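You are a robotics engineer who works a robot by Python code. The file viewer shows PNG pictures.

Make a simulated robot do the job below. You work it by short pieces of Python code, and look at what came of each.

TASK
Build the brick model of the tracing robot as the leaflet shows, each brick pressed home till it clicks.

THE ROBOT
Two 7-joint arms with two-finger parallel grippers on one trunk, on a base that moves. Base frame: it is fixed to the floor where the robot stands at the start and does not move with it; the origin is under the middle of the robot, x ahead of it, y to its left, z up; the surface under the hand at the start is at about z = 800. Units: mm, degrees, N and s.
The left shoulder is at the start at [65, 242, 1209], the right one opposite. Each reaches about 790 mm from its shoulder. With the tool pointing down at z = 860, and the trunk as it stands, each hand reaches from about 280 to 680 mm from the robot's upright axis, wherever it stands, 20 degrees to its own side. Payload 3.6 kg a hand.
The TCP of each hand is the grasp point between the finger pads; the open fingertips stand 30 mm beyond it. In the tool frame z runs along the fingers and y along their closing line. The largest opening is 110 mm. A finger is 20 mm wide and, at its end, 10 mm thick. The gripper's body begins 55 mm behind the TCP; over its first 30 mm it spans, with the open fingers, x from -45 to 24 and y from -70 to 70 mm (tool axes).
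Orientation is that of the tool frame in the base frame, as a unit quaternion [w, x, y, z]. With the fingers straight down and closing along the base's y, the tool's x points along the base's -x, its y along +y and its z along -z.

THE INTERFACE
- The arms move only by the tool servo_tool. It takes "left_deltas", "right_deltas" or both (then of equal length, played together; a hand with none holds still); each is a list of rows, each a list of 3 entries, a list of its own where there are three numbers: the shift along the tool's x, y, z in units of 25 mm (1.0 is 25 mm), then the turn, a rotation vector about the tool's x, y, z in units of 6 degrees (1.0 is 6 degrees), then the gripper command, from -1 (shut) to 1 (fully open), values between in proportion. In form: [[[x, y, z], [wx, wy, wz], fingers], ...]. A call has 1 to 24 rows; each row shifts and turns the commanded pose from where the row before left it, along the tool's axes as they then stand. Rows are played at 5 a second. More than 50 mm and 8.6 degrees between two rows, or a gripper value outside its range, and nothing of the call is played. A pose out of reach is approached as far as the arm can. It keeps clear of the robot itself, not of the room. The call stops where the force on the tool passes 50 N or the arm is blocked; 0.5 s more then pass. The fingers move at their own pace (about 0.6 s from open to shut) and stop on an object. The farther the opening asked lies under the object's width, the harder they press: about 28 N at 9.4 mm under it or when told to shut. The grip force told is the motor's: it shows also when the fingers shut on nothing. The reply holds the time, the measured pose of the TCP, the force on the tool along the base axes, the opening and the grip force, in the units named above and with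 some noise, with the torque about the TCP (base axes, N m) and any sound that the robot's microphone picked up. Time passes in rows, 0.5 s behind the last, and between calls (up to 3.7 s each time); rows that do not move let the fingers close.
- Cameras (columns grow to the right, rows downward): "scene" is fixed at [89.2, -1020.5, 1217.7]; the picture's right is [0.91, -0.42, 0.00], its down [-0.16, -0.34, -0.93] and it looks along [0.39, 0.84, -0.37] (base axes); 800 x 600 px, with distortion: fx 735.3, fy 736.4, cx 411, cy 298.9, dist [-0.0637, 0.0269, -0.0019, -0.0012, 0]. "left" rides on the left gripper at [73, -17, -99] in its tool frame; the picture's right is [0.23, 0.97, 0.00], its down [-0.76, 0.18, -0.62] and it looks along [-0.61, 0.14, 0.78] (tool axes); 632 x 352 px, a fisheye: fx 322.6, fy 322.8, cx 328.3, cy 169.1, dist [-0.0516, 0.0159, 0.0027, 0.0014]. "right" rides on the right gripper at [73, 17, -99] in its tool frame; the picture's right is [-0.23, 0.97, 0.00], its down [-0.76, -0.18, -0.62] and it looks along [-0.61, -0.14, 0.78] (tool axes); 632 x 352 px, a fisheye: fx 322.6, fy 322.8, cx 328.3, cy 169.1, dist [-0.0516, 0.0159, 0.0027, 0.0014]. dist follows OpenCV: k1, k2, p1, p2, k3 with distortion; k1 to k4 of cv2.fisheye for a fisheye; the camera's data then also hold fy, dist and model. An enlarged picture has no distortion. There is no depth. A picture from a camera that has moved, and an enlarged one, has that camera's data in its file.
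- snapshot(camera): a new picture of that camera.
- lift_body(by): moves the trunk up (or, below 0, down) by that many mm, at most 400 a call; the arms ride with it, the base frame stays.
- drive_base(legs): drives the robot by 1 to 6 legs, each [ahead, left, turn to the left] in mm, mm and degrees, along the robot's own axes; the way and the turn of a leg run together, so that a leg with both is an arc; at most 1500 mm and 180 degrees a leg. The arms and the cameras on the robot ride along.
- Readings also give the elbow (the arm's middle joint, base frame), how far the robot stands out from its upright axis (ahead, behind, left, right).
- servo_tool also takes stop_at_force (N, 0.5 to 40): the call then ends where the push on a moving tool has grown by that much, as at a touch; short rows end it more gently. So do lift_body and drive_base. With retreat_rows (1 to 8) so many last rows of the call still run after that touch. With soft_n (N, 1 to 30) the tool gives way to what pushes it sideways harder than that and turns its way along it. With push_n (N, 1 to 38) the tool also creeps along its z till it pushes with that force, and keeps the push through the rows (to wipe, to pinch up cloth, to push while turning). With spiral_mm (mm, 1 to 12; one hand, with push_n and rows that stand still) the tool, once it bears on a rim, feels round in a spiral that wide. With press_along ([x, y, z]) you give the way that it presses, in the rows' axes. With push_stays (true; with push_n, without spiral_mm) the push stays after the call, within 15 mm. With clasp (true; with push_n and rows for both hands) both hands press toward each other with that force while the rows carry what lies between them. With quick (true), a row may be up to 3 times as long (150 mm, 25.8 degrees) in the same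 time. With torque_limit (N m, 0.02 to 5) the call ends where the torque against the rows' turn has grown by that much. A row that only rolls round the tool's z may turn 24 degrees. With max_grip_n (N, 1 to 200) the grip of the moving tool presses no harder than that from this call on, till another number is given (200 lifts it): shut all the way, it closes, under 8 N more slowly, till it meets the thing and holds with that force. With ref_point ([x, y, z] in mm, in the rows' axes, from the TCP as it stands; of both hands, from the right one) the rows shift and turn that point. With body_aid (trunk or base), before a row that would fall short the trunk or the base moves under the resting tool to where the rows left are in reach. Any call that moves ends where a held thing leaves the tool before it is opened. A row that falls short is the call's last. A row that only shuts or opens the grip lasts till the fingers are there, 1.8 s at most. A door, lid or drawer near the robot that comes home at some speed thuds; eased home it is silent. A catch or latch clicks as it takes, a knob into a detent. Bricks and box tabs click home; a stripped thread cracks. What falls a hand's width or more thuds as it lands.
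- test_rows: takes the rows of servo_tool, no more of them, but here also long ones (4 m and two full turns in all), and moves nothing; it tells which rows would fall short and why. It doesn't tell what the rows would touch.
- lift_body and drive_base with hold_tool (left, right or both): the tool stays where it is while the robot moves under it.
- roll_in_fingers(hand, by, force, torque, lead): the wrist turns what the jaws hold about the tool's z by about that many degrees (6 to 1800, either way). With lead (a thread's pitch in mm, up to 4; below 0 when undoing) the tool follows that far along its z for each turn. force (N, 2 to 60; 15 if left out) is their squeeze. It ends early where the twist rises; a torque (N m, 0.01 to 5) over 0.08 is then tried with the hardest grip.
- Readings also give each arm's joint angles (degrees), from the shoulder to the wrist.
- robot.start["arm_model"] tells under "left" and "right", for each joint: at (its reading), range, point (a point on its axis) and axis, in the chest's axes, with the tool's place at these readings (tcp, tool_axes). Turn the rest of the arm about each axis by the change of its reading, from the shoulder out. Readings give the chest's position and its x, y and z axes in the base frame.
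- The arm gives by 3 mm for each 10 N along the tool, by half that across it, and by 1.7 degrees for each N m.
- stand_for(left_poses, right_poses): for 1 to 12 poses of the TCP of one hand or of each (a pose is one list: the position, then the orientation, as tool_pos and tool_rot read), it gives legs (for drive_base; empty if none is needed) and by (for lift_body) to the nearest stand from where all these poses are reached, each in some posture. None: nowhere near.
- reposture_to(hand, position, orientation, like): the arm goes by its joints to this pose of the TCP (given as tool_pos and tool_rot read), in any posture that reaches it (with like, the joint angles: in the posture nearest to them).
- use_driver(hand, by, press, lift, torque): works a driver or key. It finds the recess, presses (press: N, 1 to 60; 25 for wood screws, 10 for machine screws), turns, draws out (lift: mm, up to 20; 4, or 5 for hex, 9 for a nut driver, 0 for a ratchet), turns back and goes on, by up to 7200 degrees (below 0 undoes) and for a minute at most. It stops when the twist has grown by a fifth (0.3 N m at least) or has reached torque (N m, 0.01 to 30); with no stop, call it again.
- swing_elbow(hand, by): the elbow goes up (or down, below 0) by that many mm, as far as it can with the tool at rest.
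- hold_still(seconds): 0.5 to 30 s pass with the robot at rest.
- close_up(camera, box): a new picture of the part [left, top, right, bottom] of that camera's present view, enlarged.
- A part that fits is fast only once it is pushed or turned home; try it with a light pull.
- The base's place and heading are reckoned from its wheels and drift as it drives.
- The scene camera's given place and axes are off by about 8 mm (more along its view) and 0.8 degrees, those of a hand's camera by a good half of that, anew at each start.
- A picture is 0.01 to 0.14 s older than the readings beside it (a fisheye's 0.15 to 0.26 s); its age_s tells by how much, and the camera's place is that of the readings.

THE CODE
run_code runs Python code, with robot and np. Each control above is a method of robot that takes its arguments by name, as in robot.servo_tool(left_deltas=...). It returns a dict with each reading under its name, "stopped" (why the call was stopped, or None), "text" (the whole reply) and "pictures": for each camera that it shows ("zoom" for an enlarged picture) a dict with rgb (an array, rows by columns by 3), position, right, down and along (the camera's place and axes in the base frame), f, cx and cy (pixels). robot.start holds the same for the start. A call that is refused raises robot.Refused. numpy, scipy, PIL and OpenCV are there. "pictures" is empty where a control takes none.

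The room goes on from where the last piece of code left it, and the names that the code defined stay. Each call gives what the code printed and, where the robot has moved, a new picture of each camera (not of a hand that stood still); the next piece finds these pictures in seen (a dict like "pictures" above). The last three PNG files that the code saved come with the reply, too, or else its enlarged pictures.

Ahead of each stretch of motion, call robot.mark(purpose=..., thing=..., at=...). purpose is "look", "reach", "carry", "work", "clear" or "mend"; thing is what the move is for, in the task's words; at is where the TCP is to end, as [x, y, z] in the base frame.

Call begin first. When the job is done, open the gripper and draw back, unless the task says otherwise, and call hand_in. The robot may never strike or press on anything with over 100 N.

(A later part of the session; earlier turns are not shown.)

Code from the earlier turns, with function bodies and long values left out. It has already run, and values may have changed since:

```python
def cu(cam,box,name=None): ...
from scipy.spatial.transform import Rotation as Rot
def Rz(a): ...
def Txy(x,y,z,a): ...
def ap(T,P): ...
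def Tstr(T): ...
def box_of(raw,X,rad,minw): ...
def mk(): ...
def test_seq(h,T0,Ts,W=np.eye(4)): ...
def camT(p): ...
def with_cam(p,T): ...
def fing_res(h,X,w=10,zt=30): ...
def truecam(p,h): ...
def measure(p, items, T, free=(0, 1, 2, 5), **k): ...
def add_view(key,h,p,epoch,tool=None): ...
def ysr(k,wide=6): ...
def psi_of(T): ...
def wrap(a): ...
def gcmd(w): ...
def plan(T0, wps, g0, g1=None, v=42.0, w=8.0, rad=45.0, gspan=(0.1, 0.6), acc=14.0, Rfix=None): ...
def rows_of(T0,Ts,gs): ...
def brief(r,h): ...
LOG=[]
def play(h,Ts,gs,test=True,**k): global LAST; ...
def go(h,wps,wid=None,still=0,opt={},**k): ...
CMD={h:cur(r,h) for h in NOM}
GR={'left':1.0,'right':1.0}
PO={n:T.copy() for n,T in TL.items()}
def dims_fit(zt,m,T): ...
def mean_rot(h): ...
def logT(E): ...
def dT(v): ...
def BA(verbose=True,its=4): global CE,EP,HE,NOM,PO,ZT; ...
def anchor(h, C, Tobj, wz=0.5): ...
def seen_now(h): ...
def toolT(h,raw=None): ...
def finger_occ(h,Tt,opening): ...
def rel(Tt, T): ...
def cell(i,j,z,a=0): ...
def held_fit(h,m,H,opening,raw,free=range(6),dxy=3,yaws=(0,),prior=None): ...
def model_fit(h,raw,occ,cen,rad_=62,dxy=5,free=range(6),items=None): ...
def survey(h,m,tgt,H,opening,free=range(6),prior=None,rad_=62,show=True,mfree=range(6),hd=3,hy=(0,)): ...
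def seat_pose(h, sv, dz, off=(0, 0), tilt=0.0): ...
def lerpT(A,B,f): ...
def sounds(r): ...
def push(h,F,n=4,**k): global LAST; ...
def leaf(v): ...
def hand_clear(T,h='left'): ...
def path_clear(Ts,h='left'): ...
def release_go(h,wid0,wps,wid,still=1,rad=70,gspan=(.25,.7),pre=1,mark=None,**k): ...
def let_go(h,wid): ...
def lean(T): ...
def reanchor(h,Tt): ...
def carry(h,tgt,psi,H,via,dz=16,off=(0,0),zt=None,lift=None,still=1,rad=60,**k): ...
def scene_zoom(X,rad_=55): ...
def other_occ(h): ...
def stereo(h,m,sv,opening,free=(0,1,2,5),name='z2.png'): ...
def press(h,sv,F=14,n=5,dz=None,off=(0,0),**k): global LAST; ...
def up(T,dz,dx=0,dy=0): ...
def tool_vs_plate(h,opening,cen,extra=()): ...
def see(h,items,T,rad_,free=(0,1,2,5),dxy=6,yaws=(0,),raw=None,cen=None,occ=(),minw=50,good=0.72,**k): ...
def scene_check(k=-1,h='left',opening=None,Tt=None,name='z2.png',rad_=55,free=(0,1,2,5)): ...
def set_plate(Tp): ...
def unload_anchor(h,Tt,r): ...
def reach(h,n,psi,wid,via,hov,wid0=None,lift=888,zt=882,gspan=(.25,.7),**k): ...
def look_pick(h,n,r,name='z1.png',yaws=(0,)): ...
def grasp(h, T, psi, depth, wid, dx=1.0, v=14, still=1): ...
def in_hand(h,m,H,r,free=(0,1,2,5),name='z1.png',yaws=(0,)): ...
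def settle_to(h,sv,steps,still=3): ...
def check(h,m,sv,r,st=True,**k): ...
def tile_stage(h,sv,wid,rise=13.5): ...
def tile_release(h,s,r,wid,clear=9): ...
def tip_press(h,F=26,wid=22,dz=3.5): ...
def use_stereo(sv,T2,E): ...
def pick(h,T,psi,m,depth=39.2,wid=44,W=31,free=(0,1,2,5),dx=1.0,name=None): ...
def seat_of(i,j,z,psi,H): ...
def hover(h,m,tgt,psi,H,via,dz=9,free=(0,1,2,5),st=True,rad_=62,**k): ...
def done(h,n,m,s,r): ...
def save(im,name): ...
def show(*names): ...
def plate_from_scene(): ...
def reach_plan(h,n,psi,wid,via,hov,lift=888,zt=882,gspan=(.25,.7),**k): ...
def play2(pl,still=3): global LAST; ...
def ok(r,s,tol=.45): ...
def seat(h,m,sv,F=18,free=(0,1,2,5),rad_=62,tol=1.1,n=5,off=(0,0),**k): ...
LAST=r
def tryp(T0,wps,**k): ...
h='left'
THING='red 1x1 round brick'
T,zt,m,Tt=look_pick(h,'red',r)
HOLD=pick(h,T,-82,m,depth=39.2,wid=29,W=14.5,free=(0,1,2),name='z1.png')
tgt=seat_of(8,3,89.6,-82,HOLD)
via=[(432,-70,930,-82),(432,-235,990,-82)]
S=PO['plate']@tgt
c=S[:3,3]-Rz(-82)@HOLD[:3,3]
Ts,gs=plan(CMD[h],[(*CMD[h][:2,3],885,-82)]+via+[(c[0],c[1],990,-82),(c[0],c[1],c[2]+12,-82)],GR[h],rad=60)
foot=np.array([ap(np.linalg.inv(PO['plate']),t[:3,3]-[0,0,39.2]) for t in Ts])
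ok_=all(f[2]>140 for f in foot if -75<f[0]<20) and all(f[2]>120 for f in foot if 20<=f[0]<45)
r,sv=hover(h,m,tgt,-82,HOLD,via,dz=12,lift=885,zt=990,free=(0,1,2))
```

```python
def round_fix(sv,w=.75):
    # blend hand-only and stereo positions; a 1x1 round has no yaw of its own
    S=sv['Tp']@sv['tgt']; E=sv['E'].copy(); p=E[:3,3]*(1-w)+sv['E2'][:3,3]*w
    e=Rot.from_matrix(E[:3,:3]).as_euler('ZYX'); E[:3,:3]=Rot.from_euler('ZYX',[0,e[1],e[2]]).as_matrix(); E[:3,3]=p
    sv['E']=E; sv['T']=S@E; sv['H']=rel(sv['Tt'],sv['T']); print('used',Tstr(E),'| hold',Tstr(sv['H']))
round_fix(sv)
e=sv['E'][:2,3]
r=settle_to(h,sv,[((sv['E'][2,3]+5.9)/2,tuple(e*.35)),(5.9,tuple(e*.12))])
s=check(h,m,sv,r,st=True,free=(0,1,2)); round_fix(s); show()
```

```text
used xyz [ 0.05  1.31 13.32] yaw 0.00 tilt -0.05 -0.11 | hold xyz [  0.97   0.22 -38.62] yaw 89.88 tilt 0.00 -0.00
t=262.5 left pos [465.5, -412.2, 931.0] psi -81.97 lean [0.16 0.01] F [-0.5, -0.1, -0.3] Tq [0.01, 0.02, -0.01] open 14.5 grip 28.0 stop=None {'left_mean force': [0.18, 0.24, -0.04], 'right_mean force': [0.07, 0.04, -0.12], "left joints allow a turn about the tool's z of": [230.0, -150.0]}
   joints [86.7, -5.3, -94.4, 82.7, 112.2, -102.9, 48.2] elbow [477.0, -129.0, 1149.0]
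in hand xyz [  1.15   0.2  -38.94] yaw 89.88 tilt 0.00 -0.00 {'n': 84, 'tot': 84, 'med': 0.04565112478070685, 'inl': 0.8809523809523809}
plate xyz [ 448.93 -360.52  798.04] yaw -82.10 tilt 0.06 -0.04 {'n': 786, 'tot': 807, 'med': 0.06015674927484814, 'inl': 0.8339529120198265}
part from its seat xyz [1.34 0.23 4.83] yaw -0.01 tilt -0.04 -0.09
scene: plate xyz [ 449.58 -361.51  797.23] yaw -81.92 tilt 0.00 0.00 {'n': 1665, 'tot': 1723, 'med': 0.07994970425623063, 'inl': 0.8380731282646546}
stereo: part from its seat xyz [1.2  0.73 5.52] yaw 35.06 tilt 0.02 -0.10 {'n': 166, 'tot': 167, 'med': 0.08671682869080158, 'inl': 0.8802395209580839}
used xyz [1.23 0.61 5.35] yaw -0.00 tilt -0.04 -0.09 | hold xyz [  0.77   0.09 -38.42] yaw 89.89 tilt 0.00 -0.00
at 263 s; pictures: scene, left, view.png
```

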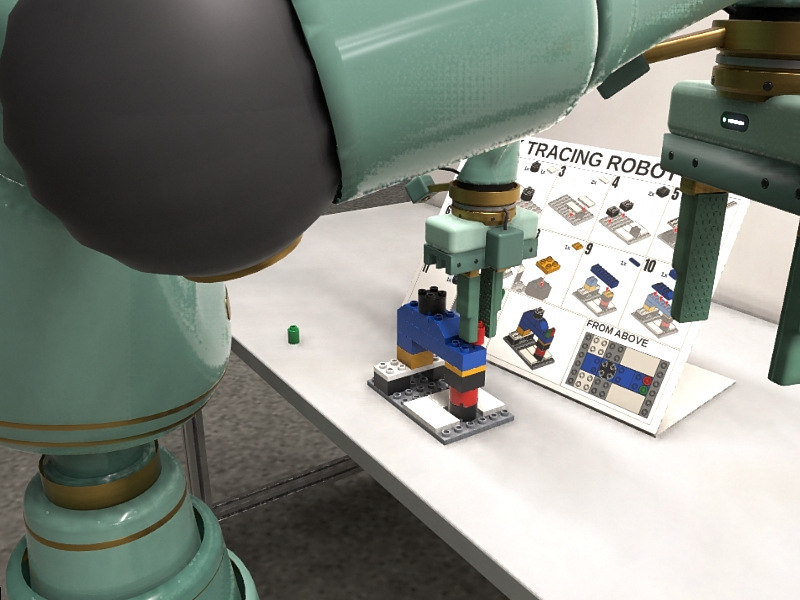

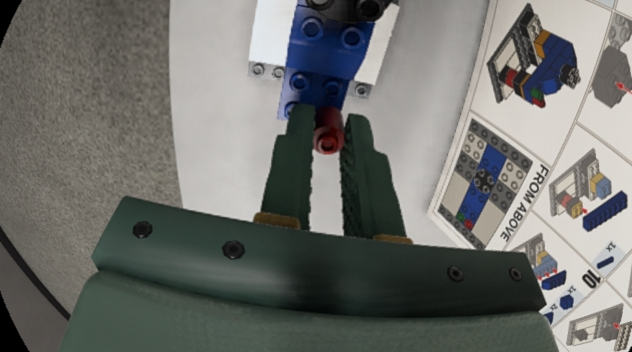

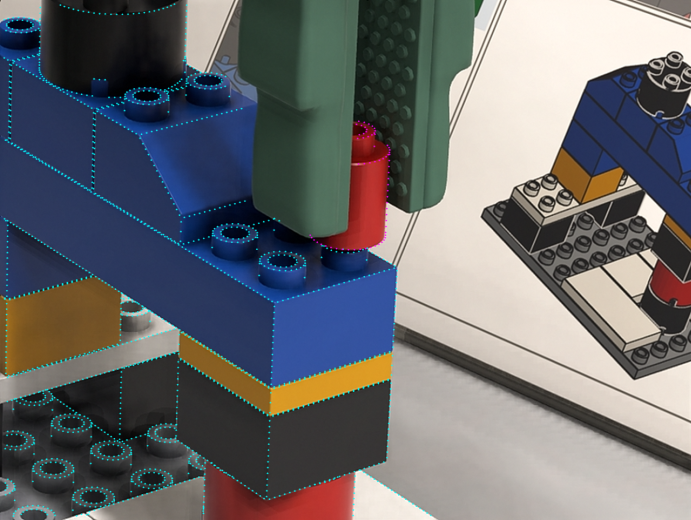

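```python
r=settle_to(h,s,[(5.2,tuple(s['E'][:2,3]*.3))]); s=check(h,m,s,r,st=True,free=(0,1,2)); round_fix(s)
assert np.linalg.norm(s['E'][:2,3])<1.0
r=press(h,s,14,5,off=tuple(s['E'][:2,3]*.45)); s=check(h,m,s,r,st=True,free=(0,1,2)); round_fix(s); set_plate(s['Tp']); show()
```

```text
t=263.4 left pos [465.6, -413.2, 932.2] psi -81.97 lean [0.16 0.01] F [0.0, 1.4, 0.1] Tq [-0.02, 0.02, 0.0] open 14.5 grip 28.4 stop=None {'left_mean force': [-0.4, 0.0, -0.01], 'right_mean force': [-0.21, 0.13, -0.04], "left joints allow a turn about the tool's z of": [230.0, -150.0]}
   joints [86.8, -5.4, -94.4, 82.7, 112.3, -103.0, 48.3] elbow [477.0, -129.0, 1149.0]
in hand xyz [  1.2    0.24 -39.01] yaw 89.89 tilt 0.00 -0.00 {'n': 84, 'tot': 84, 'med': 0.03744783392916618, 'inl': 0.8333333333333334}
plate xyz [ 449.35 -359.96  796.65] yaw -82.03 tilt 0.11 -0.11 {'n': 769, 'tot': 795, 'med': 0.06038664522320601, 'inl': 0.8465408805031447}
part from its seat xyz [-0.23 -0.3   5.91] yaw -0.02 tilt -0.05 -0.09
scene: plate xyz [ 449.8  -361.09  797.06] yaw -81.92 tilt 0.00 0.00 {'n': 1707, 'tot': 1758, 'med': 0.0804893977149264, 'inl': 0.8424345847554039}
stereo: part from its seat xyz [-0.28 -0.04  6.32] yaw -11.50 tilt -0.06 -0.08 {'n': 159, 'tot': 161, 'med': 0.05351188711194211, 'inl': 0.8695652173913043}
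used xyz [-0.26 -0.11  6.21] yaw 0.00 tilt -0.05 -0.09 | hold xyz [  1.01   0.2  -38.71] yaw 89.91 tilt 0.00 -0.00
t=264.6 left pos [463.5, -413.1, 929.0] psi -81.97 lean [ 0.01 -0.16] F [-1.1, 1.2, 13.6] Tq [0.03, 0.0, 0.03] open 14.5 grip 28.0 stop=None {'left_mean force': [-1.19, 1.65, 14.27], 'right_mean force': [-0.01, -0.03, 0.01], "left joints allow a turn about the tool's z of": [230.0, -150.0]}
   joints [86.4, -5.3, -94.5, 82.7, 111.7, -102.6, 48.0] elbow [475.7, -123.9, 1149.6] []
in hand xyz [  1.12   0.21 -38.9 ] yaw 89.91 tilt 0.00 -0.00 {'n': 84, 'tot': 84, 'med': 0.05434928746717227, 'inl': 0.8690476190476191}
plate xyz [ 448.52 -360.95  797.65] yaw -82.13 tilt 0.01 -0.29 {'n': 769, 'tot': 793, 'med': 0.06111534243122345, 'inl': 0.8284993694829761}
part from its seat xyz [-0.52  0.13  3.73] yaw -0.01 tilt -0.26 -0.27
scene: plate xyz [ 449.61 -361.63  797.27] yaw -81.91 tilt 0.00 0.00 {'n': 1699, 'tot': 1758, 'med': 0.09173748319956024, 'inl': 0.8316268486916951}
stereo: part from its seat xyz [-0.53  0.32  4.04] yaw 11.29 tilt -0.20 -0.32 {'n': 159, 'tot': 162, 'med': 0.06285891734037725, 'inl': 0.8333333333333334}
used xyz [-0.52  0.27  3.97] yaw 0.00 tilt -0.26 -0.27 | hold xyz [  0.98   0.21 -38.67] yaw 89.92 tilt 0.00 -0.00
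at 265 s; pictures: scene, view.png
```

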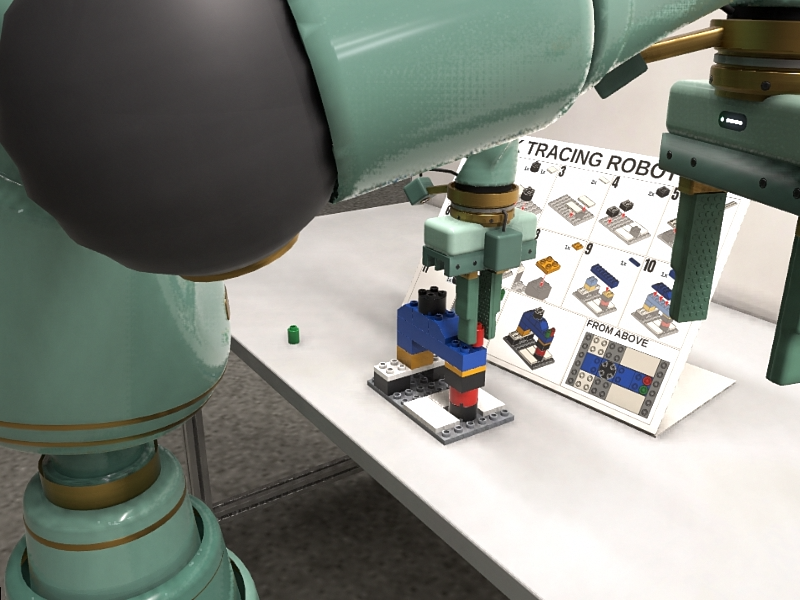

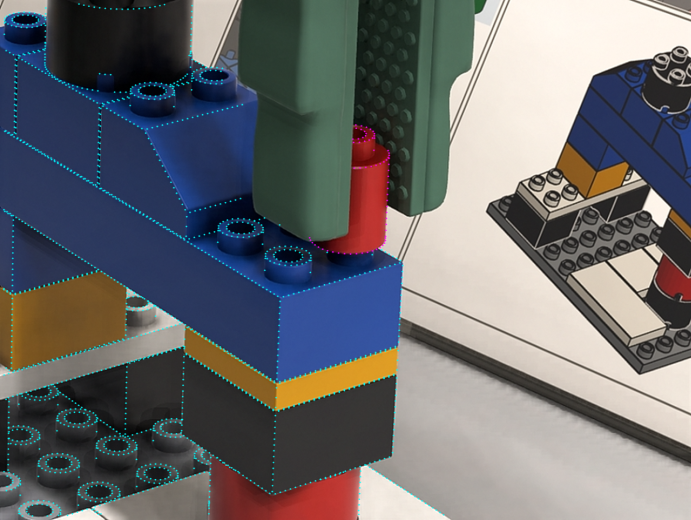

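```python
print(r['text'][:1500])
for i,(hh,_,rr,_2) in enumerate(LOG):
    if hh in('left','right') and isinstance(rr,dict) and rr.get(hh+'_contact_force') is not None and (abs(rr[hh+'_contact_force'][2])>5 or rr.get('heard')):
        print(i,hh,rr.get('time',''),np.round(rr[hh+'_tool_pos'],1) if hh+'_tool_pos' in rr else '',rr[hh+'_contact_force'],rr.get('heard'))
X=ap(PO['plate']@tgt,[0,0,8])
zs=scene_zoom(X,30); a=zs['rgb']; hh_,ww=a.shape[:2]
save(a,'z1.png')
raw=seen_now(h); z=cu(h,box_of(raw,s['T'][:3,3]+[0,0,4],24,50)); save(z['rgb'],'z2.png'); show()
```

```text
clock: 264.6
left_tool_pos: [463.5, -413.1, 929.0]
left_tool_rot: [0.001, 0.656, 0.755, -0.001]
left_contact_force: [-1.1, 1.2, 13.6]
left_mean force: [-1.19, 1.65, 14.27]
left_wrist_torque: [0.03, 0.0, 0.03]
left_opening: 14.5
left_gripper_force: 28.0
left_joint angles: [86.4, -5.3, -94.5, 82.7, 111.7, -102.6, 48.0]
left_elbow: [475.7, -123.9, 1149.6]
right_tool_pos: [402.6, -777.0, 1086.6]
right_tool_rot: [0.0, 0.08, 0.997, -0.001]
right_contact_force: [0.2, -0.4, 0.6]
right_mean force: [-0.01, -0.03, 0.01]
right_wrist_torque: [0.02, 0.0, 0.03]
right_opening: 70.3
right_gripper_force: 0.1
right_joint angles: [68.0, 81.8, -45.1, 105.3, 140.7, -135.3, 72.4]
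right_elbow: [127.4, -809.6, 1196.6]
left joints allow a turn about the tool's z of: [230.0, -150.0]
trunk travel left (down, up): [-325.0, 438.0]
robot x, y, heading: [83.8, -248.7, -9.1]
stands out: [462.0, 329.0, 300.0, 612.0]
chest position: [127.5, -255.7, 1210.5]
chest axes: [[0.9793, -0.1584, -0.1257], [0.1597, 0.9872, 0.0], [0.1241, -0.0201, 0.9921]]
4 left  [ 428.7 -404.2  840.3] [1.8, 1.5, 15.0] click
11 left  [ 425.5 -374.3  841.4] [1.6, 1.7, 13.6] None
12 left  [ 425.5 -374.3  841.4] [0.6, 2.6, 22.1] None
15 left  [ 438.3 -371.5  844.3] [0.2, 3.2, 15.9] click
20 left  [ 408.2 -388.7  843.1] [-1.3, 2.1, 6.6] None
21 left  [ 407.2 -390.1  840.9] [-1.8, 3.1, 18.4] None
24 left  [ 408.3 -390.1  842.2] [-3.0, 2.4, 25.8] click
30 left  [ 471.7 -381.2  839.6] [-0.1, 3.8, 25.5] click
34 left  [ 470.5 -381.4  842.2] [-0.5, 2.5, 22.1] None
40 left  [ 461.9 -301.8  842.9] [1.0, 4.0, 19.3] click
46 left  [ 399.2 -311.8  841. ] [-2.5, 3.4, 19.1] click
52 left  [ 431.6 -306.6  858.1] [-1.7, 5.1, 26.1] click
57 right  [ 445.6 -403.1  863.9] [-2.3, 1.0, 18.3] click
63 right  [ 435.  -309.3  868.7] [-2.7, -3.1, 16.7] click
70 left  [ 450.3 -402.2  881.7] [1.6, 1.4, 18.4] click
76 left  [ 434.8 -307.8  888.7] [-0.8, 3.6, 19.7] click
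83 left  [ 449.7 -403.1  896.1] [1.3, -0.8, 18.8] click
89 left  [ 443.5 -357.7  906.5] [0.3, 1.8, 28.0] click
96 left  [ 442.8 -340.2  925.6] [-0.3, 3.9, 18.6] click
102 left  [ 441.1 -309.7  923.9] [-0.5, 2.9, 18.4] click
108 left  [ 450.5 -373.5  924.2] [1.1, 1.8, 19.0] click
114 left  [ 445.4 -343.8  944. ] [0.1, 2.8, 18.1] click
121 left  [ 463.5 -413.1  929. ] [-1.1, 1.2, 13.6] None
at 265 s; pictures: view.png
```

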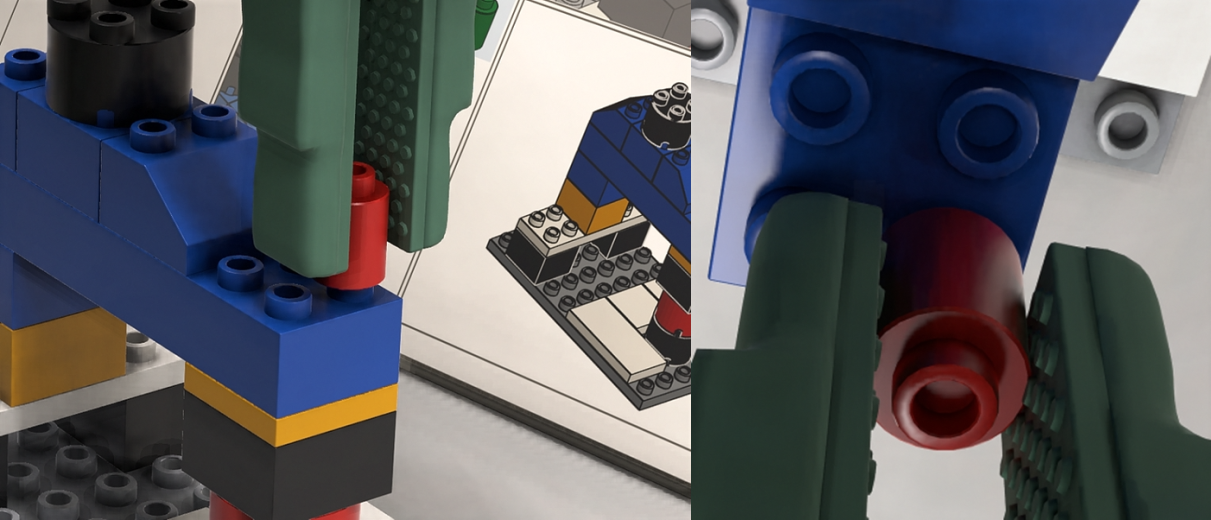

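```python
for k in range(2):
    s=check(h,m,s,r,st=False,free=(0,1,2))
    T2,E2=stereo(h,m,s,14.5,free=(0,1,2)); T3,E3=stereo(h,m,s,14.5,free=(0,1,2,3,4))
print(robot.start['text'][:200])
```

```text
in hand xyz [  1.12   0.21 -38.9 ] yaw 89.92 tilt 0.00 -0.00 {'n': 84, 'tot': 84, 'med': 0.05280766241725247, 'inl': 0.8690476190476191}
plate xyz [ 448.49 -360.96  797.66] yaw -82.12 tilt 0.01 -0.30 {'n': 768, 'tot': 793, 'med': 0.06118143028978004, 'inl': 0.8284993694829761}
part from its seat xyz [-0.51  0.13  3.72] yaw -0.01 tilt -0.27 -0.27
scene: plate xyz [ 449.61 -361.64  797.26] yaw -81.92 tilt 0.00 0.00 {'n': 1731, 'tot': 1778, 'med': 0.09110420191653426, 'inl': 0.8402699662542182}
stereo: part from its seat xyz [-0.55  0.33  4.06] yaw -0.01 tilt -0.27 -0.27 {'n': 158, 'tot': 160, 'med': 0.06453109260881008, 'inl': 0.8625}
scene: plate xyz [ 449.63 -361.6   797.24] yaw -81.92 tilt 0.00 0.00 {'n': 1729, 'tot': 1780, 'med': 0.09171800187145565, 'inl': 0.8398876404494382}
stereo: part from its seat xyz [-0.56  0.29  4.06] yaw -0.01 tilt -0.20 -0.42 {'n': 159, 'tot': 160, 'med': 0.059012003312197546, 'inl': 0.85625}
in hand xyz [  1.11   0.21 -38.89] yaw 89.92 tilt 0.00 -0.00 {'n': 84, 'tot': 84, 'med': 0.0540113473174424, 'inl': 0.8809523809523809}
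plate xyz [ 448.52 -360.97  797.61] yaw -82.12 tilt 0.01 -0.29 {'n': 767, 'tot': 793, 'med': 0.05900085500500826, 'inl': 0.8335435056746532}
part from its seat xyz [-0.52  0.15  3.78] yaw -0.00 tilt -0.26 -0.27
scene: plate xyz [ 449.61 -361.64  797.26] yaw -81.92 tilt 0.00 0.00 {'n': 1729, 'tot': 1779, 'med': 0.0910568958416019, 'inl': 0.8420460933108488}
stereo: part from its seat xyz [-0.55  0.32  4.07] yaw -0.00 tilt -0.26 -0.27 {'n': 158, 'tot': 160, 'med': 0.06323264998724837, 'inl': 0.85625}
scene: plate xyz [ 449.61 -361.65  797.27] yaw -81.92 tilt 0.00 0.00 {'n': 1725, 'tot': 1780, 'med': 0.09117875226928641, 'inl': 0.8410112359550562}
stereo: part from its seat xyz [-0.55  0.28  4.06] yaw -0.00 tilt -0.21 -0.40 {'n': 159, 'tot': 160, 'med': 0.061587172958808604, 'inl': 0.85625}
clock: 0.0
left_tool_pos: [348.0, 10.5, 1112.0]
left_tool_rot: [0.0, 0.0, 1.0, 0.0]
left_contact_force: [-0.1, -0.1, 0.3]
left_wrist_torque: [0.01, 0.01, 0.02]
left_opening: 110.1
left_gripper_force:
at 265 s; pictures: 908_zoom.png, 909_zoom.png, 910_zoom.png
```

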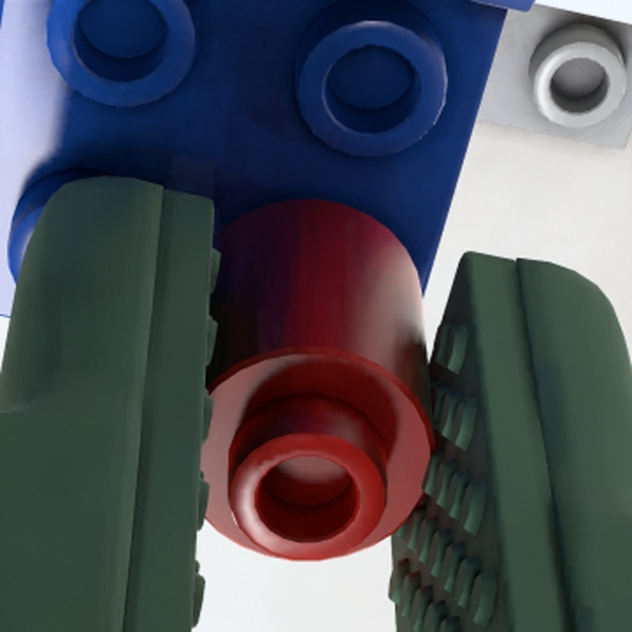

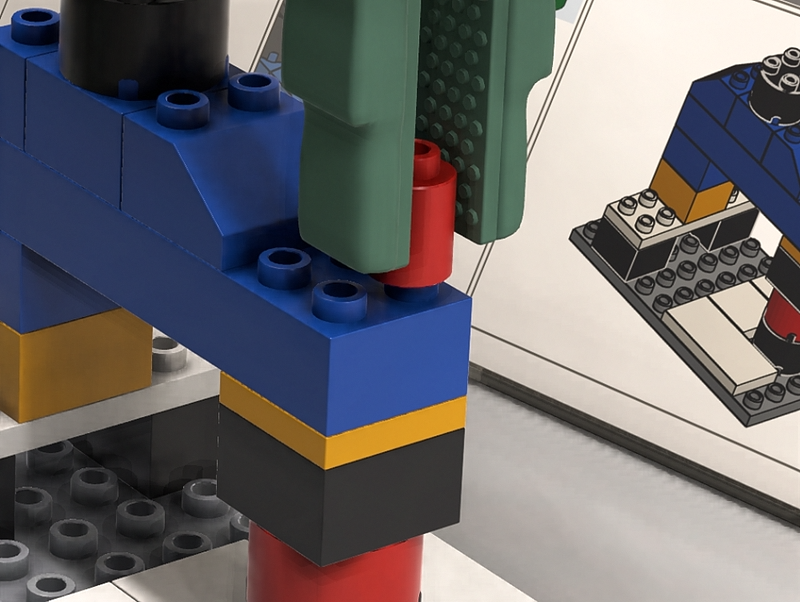

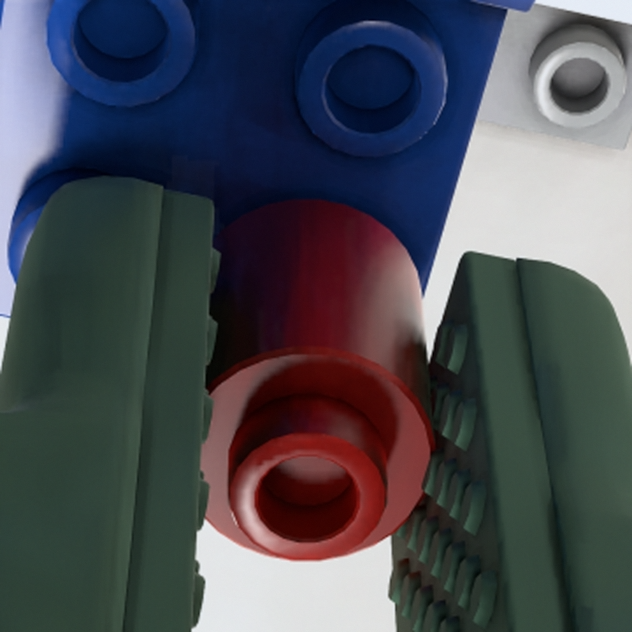

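```python
def nudge(h,s,F=8,gain=1.0,extra=0.45,n=4):
    global LAST
    e=s['E'][:2,3]; d=-e*gain-extra*e/np.linalg.norm(e); S=s['Tp']@s['tgt']; dw=S[:3,:3]@[d[0],d[1],0]; dt=s['Tt'][:3,:3].T@dw
    dt=CMD[h][:3,:3].T@dw; dt[2]=0
    robot.mark(purpose='work',thing='press the '+THING+' home',at=list(seat_pose(h,s,0)[:3,3]))
    rows=[[list(dt/25/2),[0,0,0],GR[h]]]*2+[[[0,0,0],[0,0,0],GR[h]]]*n
    r=robot.servo_tool(**{h+'_deltas':rows},push_n=F); LAST=r; CMD[h]=up(CMD[h],0,dw[0],dw[1])
    LOG.append((h,None,{a:b for a,b in r.items() if a!='pictures'},{})); print('shift',np.round(dw,2),brief(r,h),sounds(r),r.get('heard')); return r
s['T2'],s['E2']=T2,E2; round_fix(s)
print(np.round(s['Tt'],2),np.round(CMD[h],2))
r=nudge(h,s,F=9)
s=check(h,m,s,r,st=True,free=(0,1,2)); round_fix(s); set_plate(s['Tp']); show()
```

```text
used xyz [-0.54  0.28  3.99] yaw 0.00 tilt -0.26 -0.27 | hold xyz [  0.98   0.19 -38.67] yaw 89.92 tilt 0.00 -0.00
[[  -0.14    0.99    0.    463.68]
 [   0.99    0.14   -0.   -413.97]
 [  -0.     -0.     -1.    929.83]
 [   0.      0.      0.      1.  ]] [[  -0.14    0.99   -0.    464.41]
 [   0.99    0.14   -0.   -414.47]
 [   0.     -0.     -1.    930.2 ]
 [   0.      0.      0.      1.  ]]
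shift [ 1.   -0.35 -0.  ] t=266.0 left pos [464.0, -413.2, 929.0] psi -81.97 lean [ 0.09 -0.08] F [-2.0, 0.9, 8.7] Tq [0.06, 0.03, 0.03] open 14.5 grip 28.0 stop=None {'left_mean force': [-2.02, 1.28, 8.36], 'right_mean force': [-0.13, -0.23, 0.09], "left joints allow a turn about the tool's z of": [230.0, -150.0]}
   joints [86.4, -5.4, -94.5, 82.4, 111.9, -102.7, 47.9] elbow [475.7, -123.9, 1149.6] [] None
in hand xyz [  1.11   0.21 -38.9 ] yaw 89.92 tilt 0.00 -0.00 {'n': 84, 'tot': 84, 'med': 0.05275459170928211, 'inl': 0.8809523809523809}
plate xyz [ 448.61 -359.93  797.44] yaw -82.00 tilt 0.11 -0.08 {'n': 775, 'tot': 796, 'med': 0.0584743420435816, 'inl': 0.8454773869346733}
part from its seat xyz [-0.47  0.15  3.77] yaw -0.06 tilt -0.06 -0.19
scene: plate xyz [ 449.68 -361.97  797.4 ] yaw -81.84 tilt 0.00 0.00 {'n': 1728, 'tot': 1786, 'med': 0.09130921005560799, 'inl': 0.8303471444568868}
stereo: part from its seat xyz [-0.47  0.32  4.07] yaw -11.86 tilt -0.10 -0.17 {'n': 159, 'tot': 161, 'med': 0.05359341934948238, 'inl': 0.8385093167701864}
used xyz [-0.47  0.28  4.  ] yaw 0.00 tilt -0.06 -0.19 | hold xyz [  0.98   0.2  -38.68] yaw 89.98 tilt 0.00 -0.00
at 266 s; pictures: scene, view.png
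```

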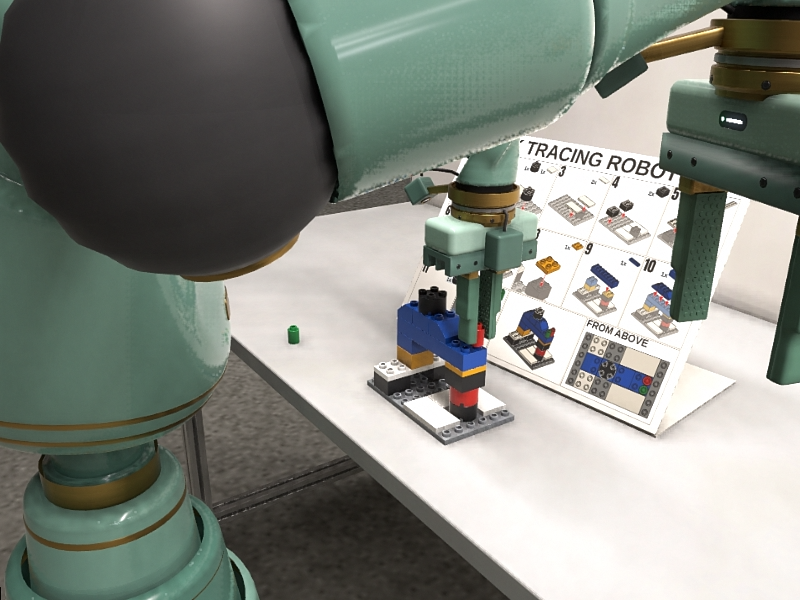

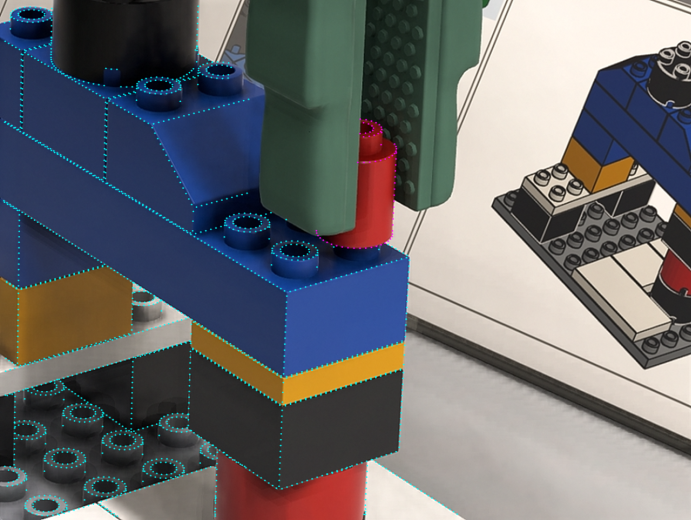

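```python
r=nudge(h,s,F=2,gain=0.7,extra=0,n=3)
s=check(h,m,s,r,st=True,free=(0,1,2)); round_fix(s); set_plate(s['Tp']); show()
```

```text
shift [ 0.36 -0.15 -0.  ] t=267.2 left pos [467.3, -413.3, 928.4] psi -81.81 lean [-0.08 -0.09] F [1.4, 0.3, 3.8] Tq [-0.02, -0.04, 0.0] open 14.5 grip 27.6 stop=None {'left_mean force': [-0.01, -0.21, 1.05], 'right_mean force': [0.39, -0.17, 0.21], "left joints allow a turn about the tool's z of": [230.0, -150.0]}
   joints [86.4, -5.4, -94.6, 82.2, 111.6, -102.6, 47.8] elbow [475.7, -123.9, 1149.6] [] None
in hand xyz [  1.12   0.2  -38.92] yaw 89.98 tilt 0.00 -0.00 {'n': 84, 'tot': 84, 'med': 0.048357969241900126, 'inl': 0.8809523809523809}
plate xyz [ 449.74 -360.59  796.7 ] yaw -81.63 tilt -0.01 -0.03 {'n': 780, 'tot': 802, 'med': 0.059997627129064396, 'inl': 0.844139650872818}
part from its seat xyz [ 0.19 -0.19  2.62] yaw -0.40 tilt -0.10 -0.08
scene: plate xyz [ 450.55 -361.96  797.4 ] yaw -81.39 tilt 0.00 0.00 {'n': 1754, 'tot': 1809, 'med': 0.08497535171080955, 'inl': 0.8474295190713101}
stereo: part from its seat xyz [ 0.14 -0.    2.87] yaw -29.05 tilt -0.13 -0.02 {'n': 158, 'tot': 159, 'med': 0.06725370825663353, 'inl': 0.8930817610062893}
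used xyz [ 0.16 -0.05  2.8 ] yaw 0.00 tilt -0.10 -0.08 | hold xyz [  0.98   0.17 -38.73] yaw 90.38 tilt 0.00 0.00
at 267 s; pictures: scene, view.png
```

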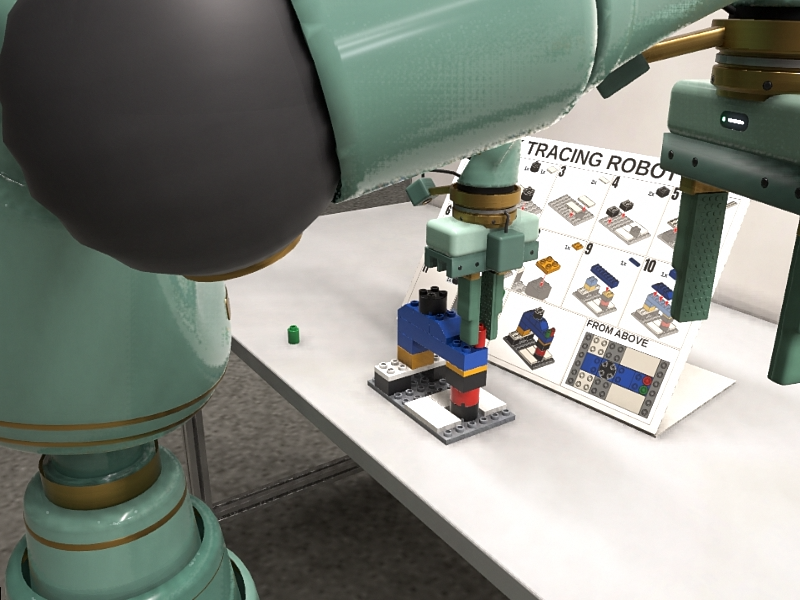

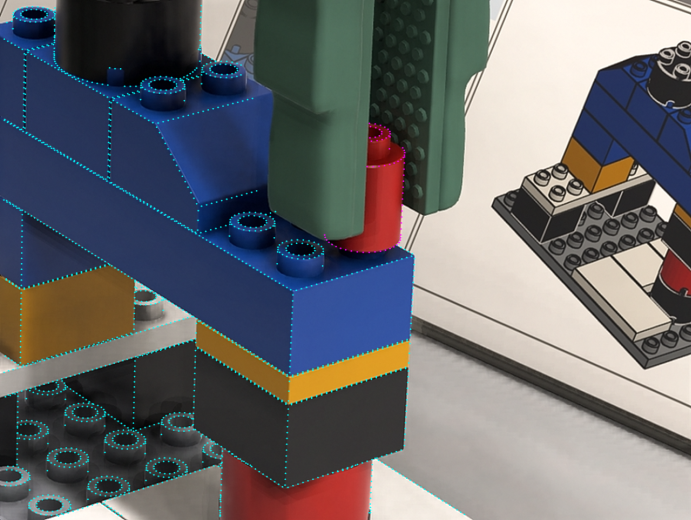

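```python
robot.mark(purpose='work',thing='press the '+THING+' home',at=list(seat_pose(h,s,0)[:3,3]))
r=push(h,14,4); print(r.get('heard'))
s=check(h,m,s,r,st=True,free=(0,1,2)); round_fix(s); set_plate(s['Tp']); show()
```

```text
t=268.2 left pos [466.7, -412.8, 925.9] psi -81.81 lean [ 0.09 -0.08] F [2.1, 0.8, 13.4] Tq [0.1, 0.0, -0.01] open 14.5 grip 27.5 stop=None {'left_mean force': [1.27, -0.02, 7.84], 'right_mean force': [0.05, -0.12, -0.07], "left joints allow a turn about the tool's z of": [230.0, -150.0], 'heard': 'click'}
   joints [86.0, -5.5, -94.7, 81.8, 111.2, -102.4, 47.5] elbow [474.9, -124.1, 1147.0] ['heard: click']
click
in hand xyz [  1.14   0.23 -38.92] yaw 90.38 tilt 0.00 0.00 {'n': 84, 'tot': 84, 'med': 0.049124289833198276, 'inl': 0.8809523809523809}
plate xyz [ 449.46 -359.96  797.16] yaw -81.52 tilt 0.16 -0.21 {'n': 773, 'tot': 796, 'med': 0.06287635268599115, 'inl': 0.8417085427135679}
part from its seat xyz [ 0.17 -0.22 -0.48] yaw 0.03 tilt -0.18 -0.17
scene: plate xyz [ 450.66 -361.69  797.23] yaw -81.39 tilt 0.00 0.00 {'n': 1698, 'tot': 1747, 'med': 0.08854055836257979, 'inl': 0.8443045220377791}
stereo: part from its seat xyz [ 0.14 -0.   -0.14] yaw -9.66 tilt -0.21 -0.14 {'n': 158, 'tot': 159, 'med': 0.06123327204078551, 'inl': 0.8427672955974843}
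used xyz [ 0.15 -0.06 -0.22] yaw 0.00 tilt -0.18 -0.17 | hold xyz [  0.98   0.21 -38.67] yaw 90.36 tilt 0.00 0.00
at 268 s; pictures: scene, left, view.png
```

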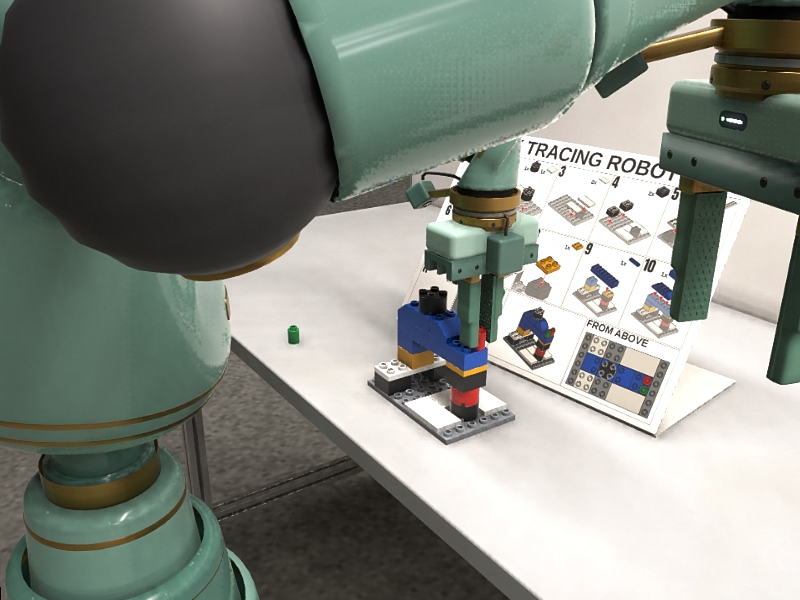

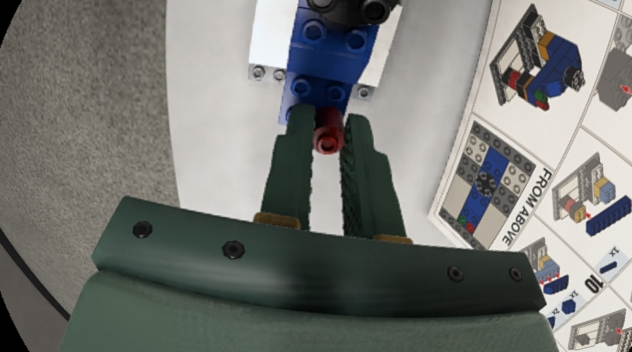

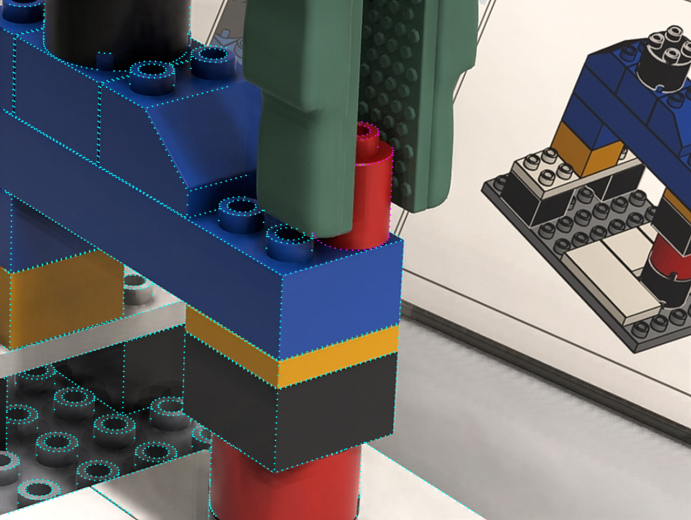

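```python
ok(r,s); done(h,'red',m,s,r)
via=[(398,-365,974,-64),(372,-240,925,-22),(356,-168,880,2)]
x,y,z=CMD[h][:3,3]
wps=[(x,y,972,-82)]+via+[(347.4,-133.6,871,8.5),(347.4,-133.6,ZT+67,8.5)]
Ts,gs=plan(CMD[h],wps,gcmd(28),gcmd(36),rad=60,gspan=(.35,.75))
Pi=np.linalg.inv(PO['plate'])
for t in Ts: print(np.round(ap(Pi,t[:3,3]-[0,0,32.1]),0),round(psi_of(t)))
print(test_seq(h,CMD[h],Ts)); show()
```

```text
scene: plate xyz [ 450.71 -361.63  797.19] yaw -81.39 tilt 0.00 0.00 0.84 | height over the seat -0.06 {'n': 64, 'tot': 69, 'med': 0.07300644601780341, 'inl': 0.8115942028985508}
[55.  8. 99.] -82
[ 55.   8. 121.] -82
[ 38. -10. 142.] -77
[ 14. -32. 143.] -69
[ -9. -45. 139.] -62
[-32. -51. 133.] -54
[-55. -55. 125.] -47
[-77. -56. 116.] -39
[-100.  -57.  107.] -32
[-123.  -59.   97.] -25
[-145.  -60.   86.] -17
[-168.  -62.   73.] -10
[-192.  -63.   59.] -2
[-217.  -65.   48.] 4
[-236.  -67.   41.] 8
[-239.  -68.   35.] 8
left hand would fall short: row 10, 11 (row 10: the arm would meet the robot's body; short by 17.0 mm and 5.0 degrees; another posture of the arm reaches the last pose; with body_aid the robot looks for a place from which the rows are in reach)
at 268 s; pictures: scene, view.png
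```

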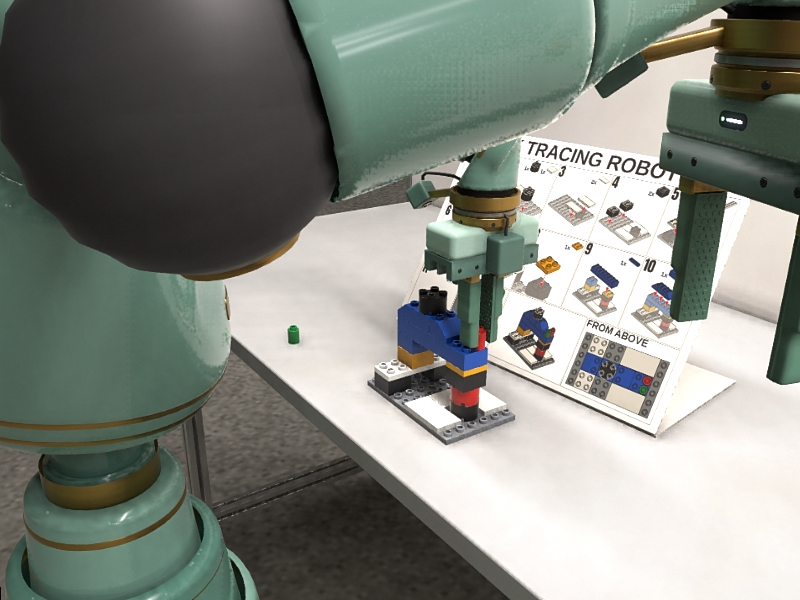

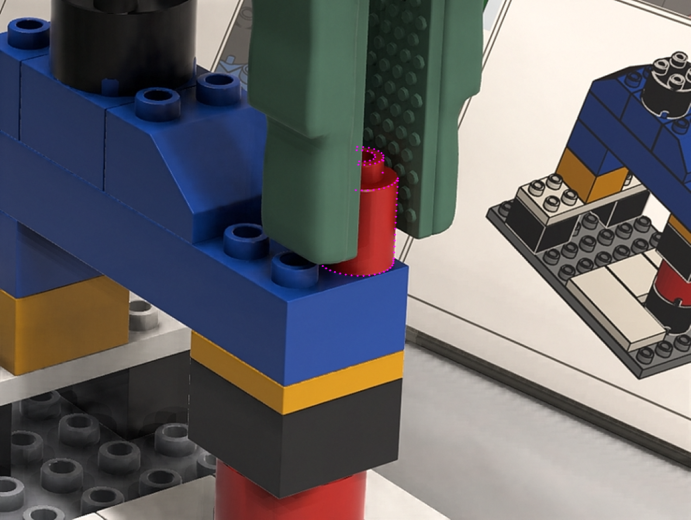

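```python
via=[(425,-290,990,-45),(412,-205,925,-12),(380,-158,878,4)]
wps=[(x,y,988,-82)]+via+[(347.4,-133.6,870,8.5),(347.4,-133.6,ZT+67,8.5)]
Ts,gs=plan(CMD[h],wps,gcmd(28),gcmd(36),rad=60,gspan=(.35,.75))
for t in Ts: print(np.round(ap(Pi,t[:3,3]-[0,0,32.1]),0),round(psi_of(t)),np.round(t[:3,3]))
tt=test_seq(h,CMD[h],Ts); print(tt, path_clear(Ts,h))
```

```text
[55.  8. 99.] -82 [ 466. -413.  928.]
[ 55.   8. 122.] -82 [ 466. -413.  951.]
[ 40.   6. 151.] -78 [ 461. -399.  980.]
[ 13.   1. 159.] -70 [ 452. -373.  988.]
[-14.  -4. 160.] -62 [ 444. -347.  989.]
[-40.  -8. 159.] -54 [ 436. -322.  988.]
[-64. -11. 154.] -47 [ 429. -298.  983.]
[-87. -13. 146.] -39 [ 424. -276.  975.]
[-108.  -14.  134.] -31 [ 420. -255.  963.]
[-129.  -14.  118.] -24 [ 416. -235.  948.]
[-150.  -16.  102.] -16 [ 411. -214.  931.]
[-172.  -22.   84.] -8 [ 403. -193.  913.]
[-196.  -33.   62.] 0 [ 388. -171.  891.]
[-221.  -50.   46.] 6 [ 367. -149.  875.]
[-236.  -65.   41.] 8 [ 351. -136.  870.]
[-239.  -68.   35.] 8 [ 347. -134.  864.]
every row is in reach 96.08141362591707
at 268 s; pictures: scene
```

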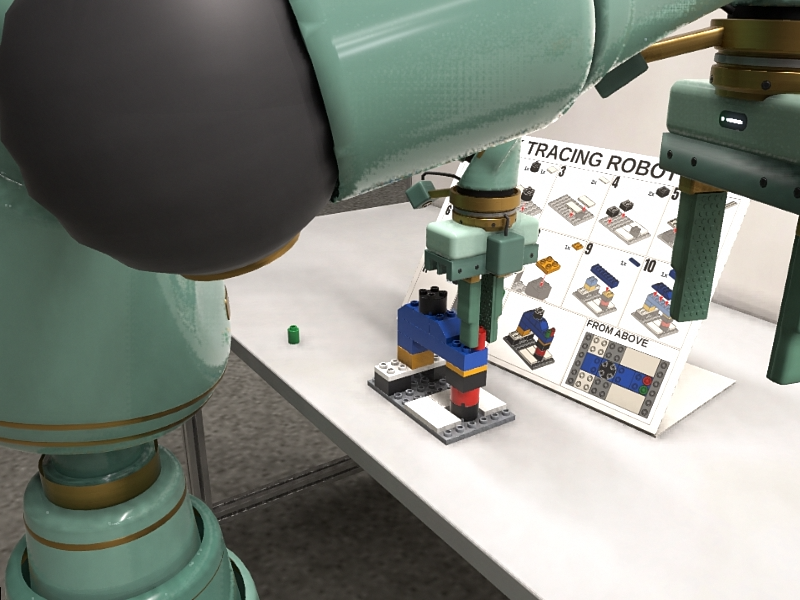

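```python
r=let_go(h,28); assert abs(r['left_contact_force'][2])<4
THING='green 1x1 round brick'
r=reach(h,'green',8.5,36,via,67,lift=988,zt=870,gspan=(.35,.75))
T,zt,m,Tt=look_pick(h,'green',r); plate_from_scene(); show()
```

```text
t=269.2 left pos [467.4, -414.4, 925.4] psi -81.81 lean [0. 0.] F [0.1, -0.3, -0.3] Tq [0.01, 0.0, -0.01] open 28.5 grip 0.0 stop=None {'left_mean force': [0.4, -0.03, 0.88], 'right_mean force': [-0.17, 0.24, -0.06], "left joints allow a turn about the tool's z of": [230.0, -150.0]}
   joints [86.0, -5.6, -94.7, 81.5, 111.4, -102.4, 47.3] elbow [474.9, -124.1, 1147.0]
rows 16 leaflet clearance 96
t=273.1 left pos [350.0, -132.8, 864.3] psi 8.26 lean [ 0.12 -0.11] F [-0.1, 0.5, 0.0] Tq [0.0, -0.02, -0.01] open 36.3 grip 0.1 stop=None {'left_mean force': [0.32, 0.33, 0.25], 'right_mean force': [-0.14, -0.11, -0.1], "left joints allow a turn about the tool's z of": [330.0, -20.0]}
   joints [86.2, 39.5, -121.2, 142.3, 79.6, -89.4, 153.9] elbow [460.6, 118.3, 1146.1]
green xyz [ 347.31 -131.67  798.79] yaw -57.20 tilt 0.00 0.00 {'n': 133, 'tot': 133, 'med': 0.0400665550971081, 'inl': 0.9398496240601504} 
 from hand xyz [ -0.42   1.65 -65.65] yaw -65.33 tilt 0.07 -0.09 tool [ 347.826 -133.241  864.436] cmd [ 347.441 -133.575  863.983]
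scene: plate xyz [ 450.73 -362.41  797.48] yaw -81.42 tilt 0.00 0.00 0.85
at 273 s; pictures: scene, left, view.png
```

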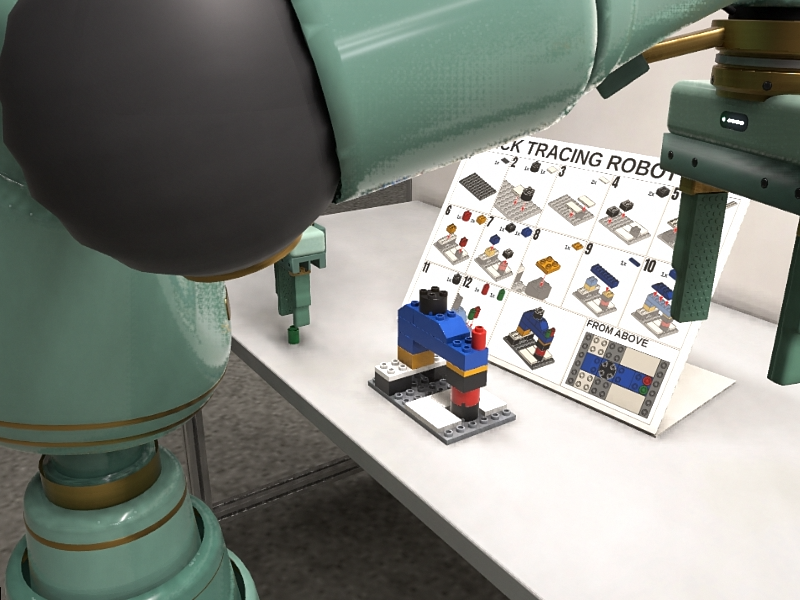

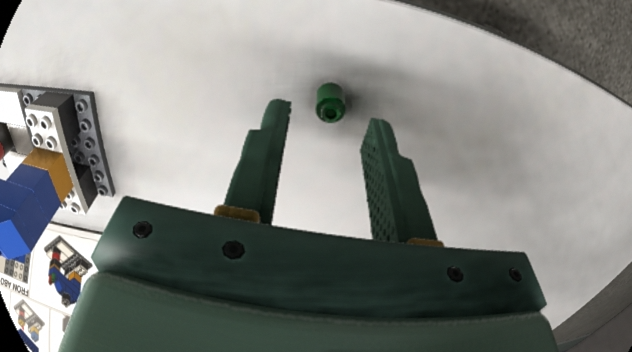

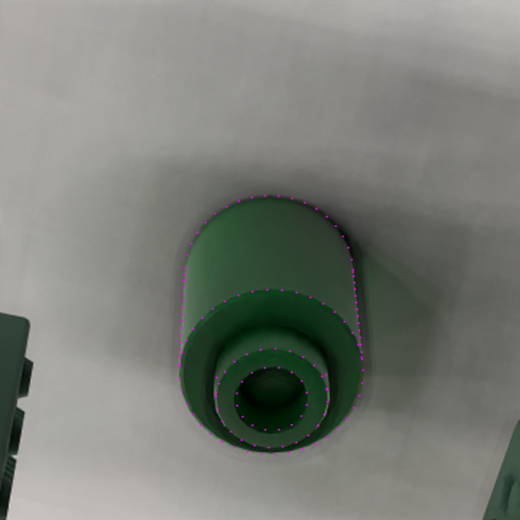

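```python
cam=camT(zt)[:3,3]; d=T[:3,3]-cam; Tg=T.copy(); Tg[:3,3]=cam+d*(798.0-cam[2])/d[2]; print(Tstr(Tg))
Tg=Txy(*Tg[:3,3],8.5)
HOLD=pick(h,Tg,8.5,m,depth=39.2,wid=29,W=14.5,free=(0,1,2),dx=3.0,name='z1.png'); show()
```

```text
xyz [ 347.65 -131.53  798.  ] yaw -57.20 tilt 0.00 0.00
t=274.9 left pos [345.2, -131.9, 837.3] psi 8.49 lean [-0.11 -0.01] F [-0.1, -0.1, 0.0] Tq [-0.04, 0.01, -0.03] open 14.3 grip 28.1 stop=None {'left_mean force': [-0.13, 0.13, 0.31], 'right_mean force': [0.32, -0.28, 0.01], "left joints allow a turn about the tool's z of": [330.0, -20.0]}
   joints [81.8, 38.9, -122.5, 139.1, 74.6, -88.2, 153.4] elbow [456.2, 116.5, 1124.1]
in hand xyz [  4.24   0.28 -39.98] yaw -0.00 tilt 0.00 0.00 {'n': 79, 'tot': 81, 'med': 0.045416228449753925, 'inl': 0.9506172839506173}
at 275 s; pictures: scene, left, view.png
```

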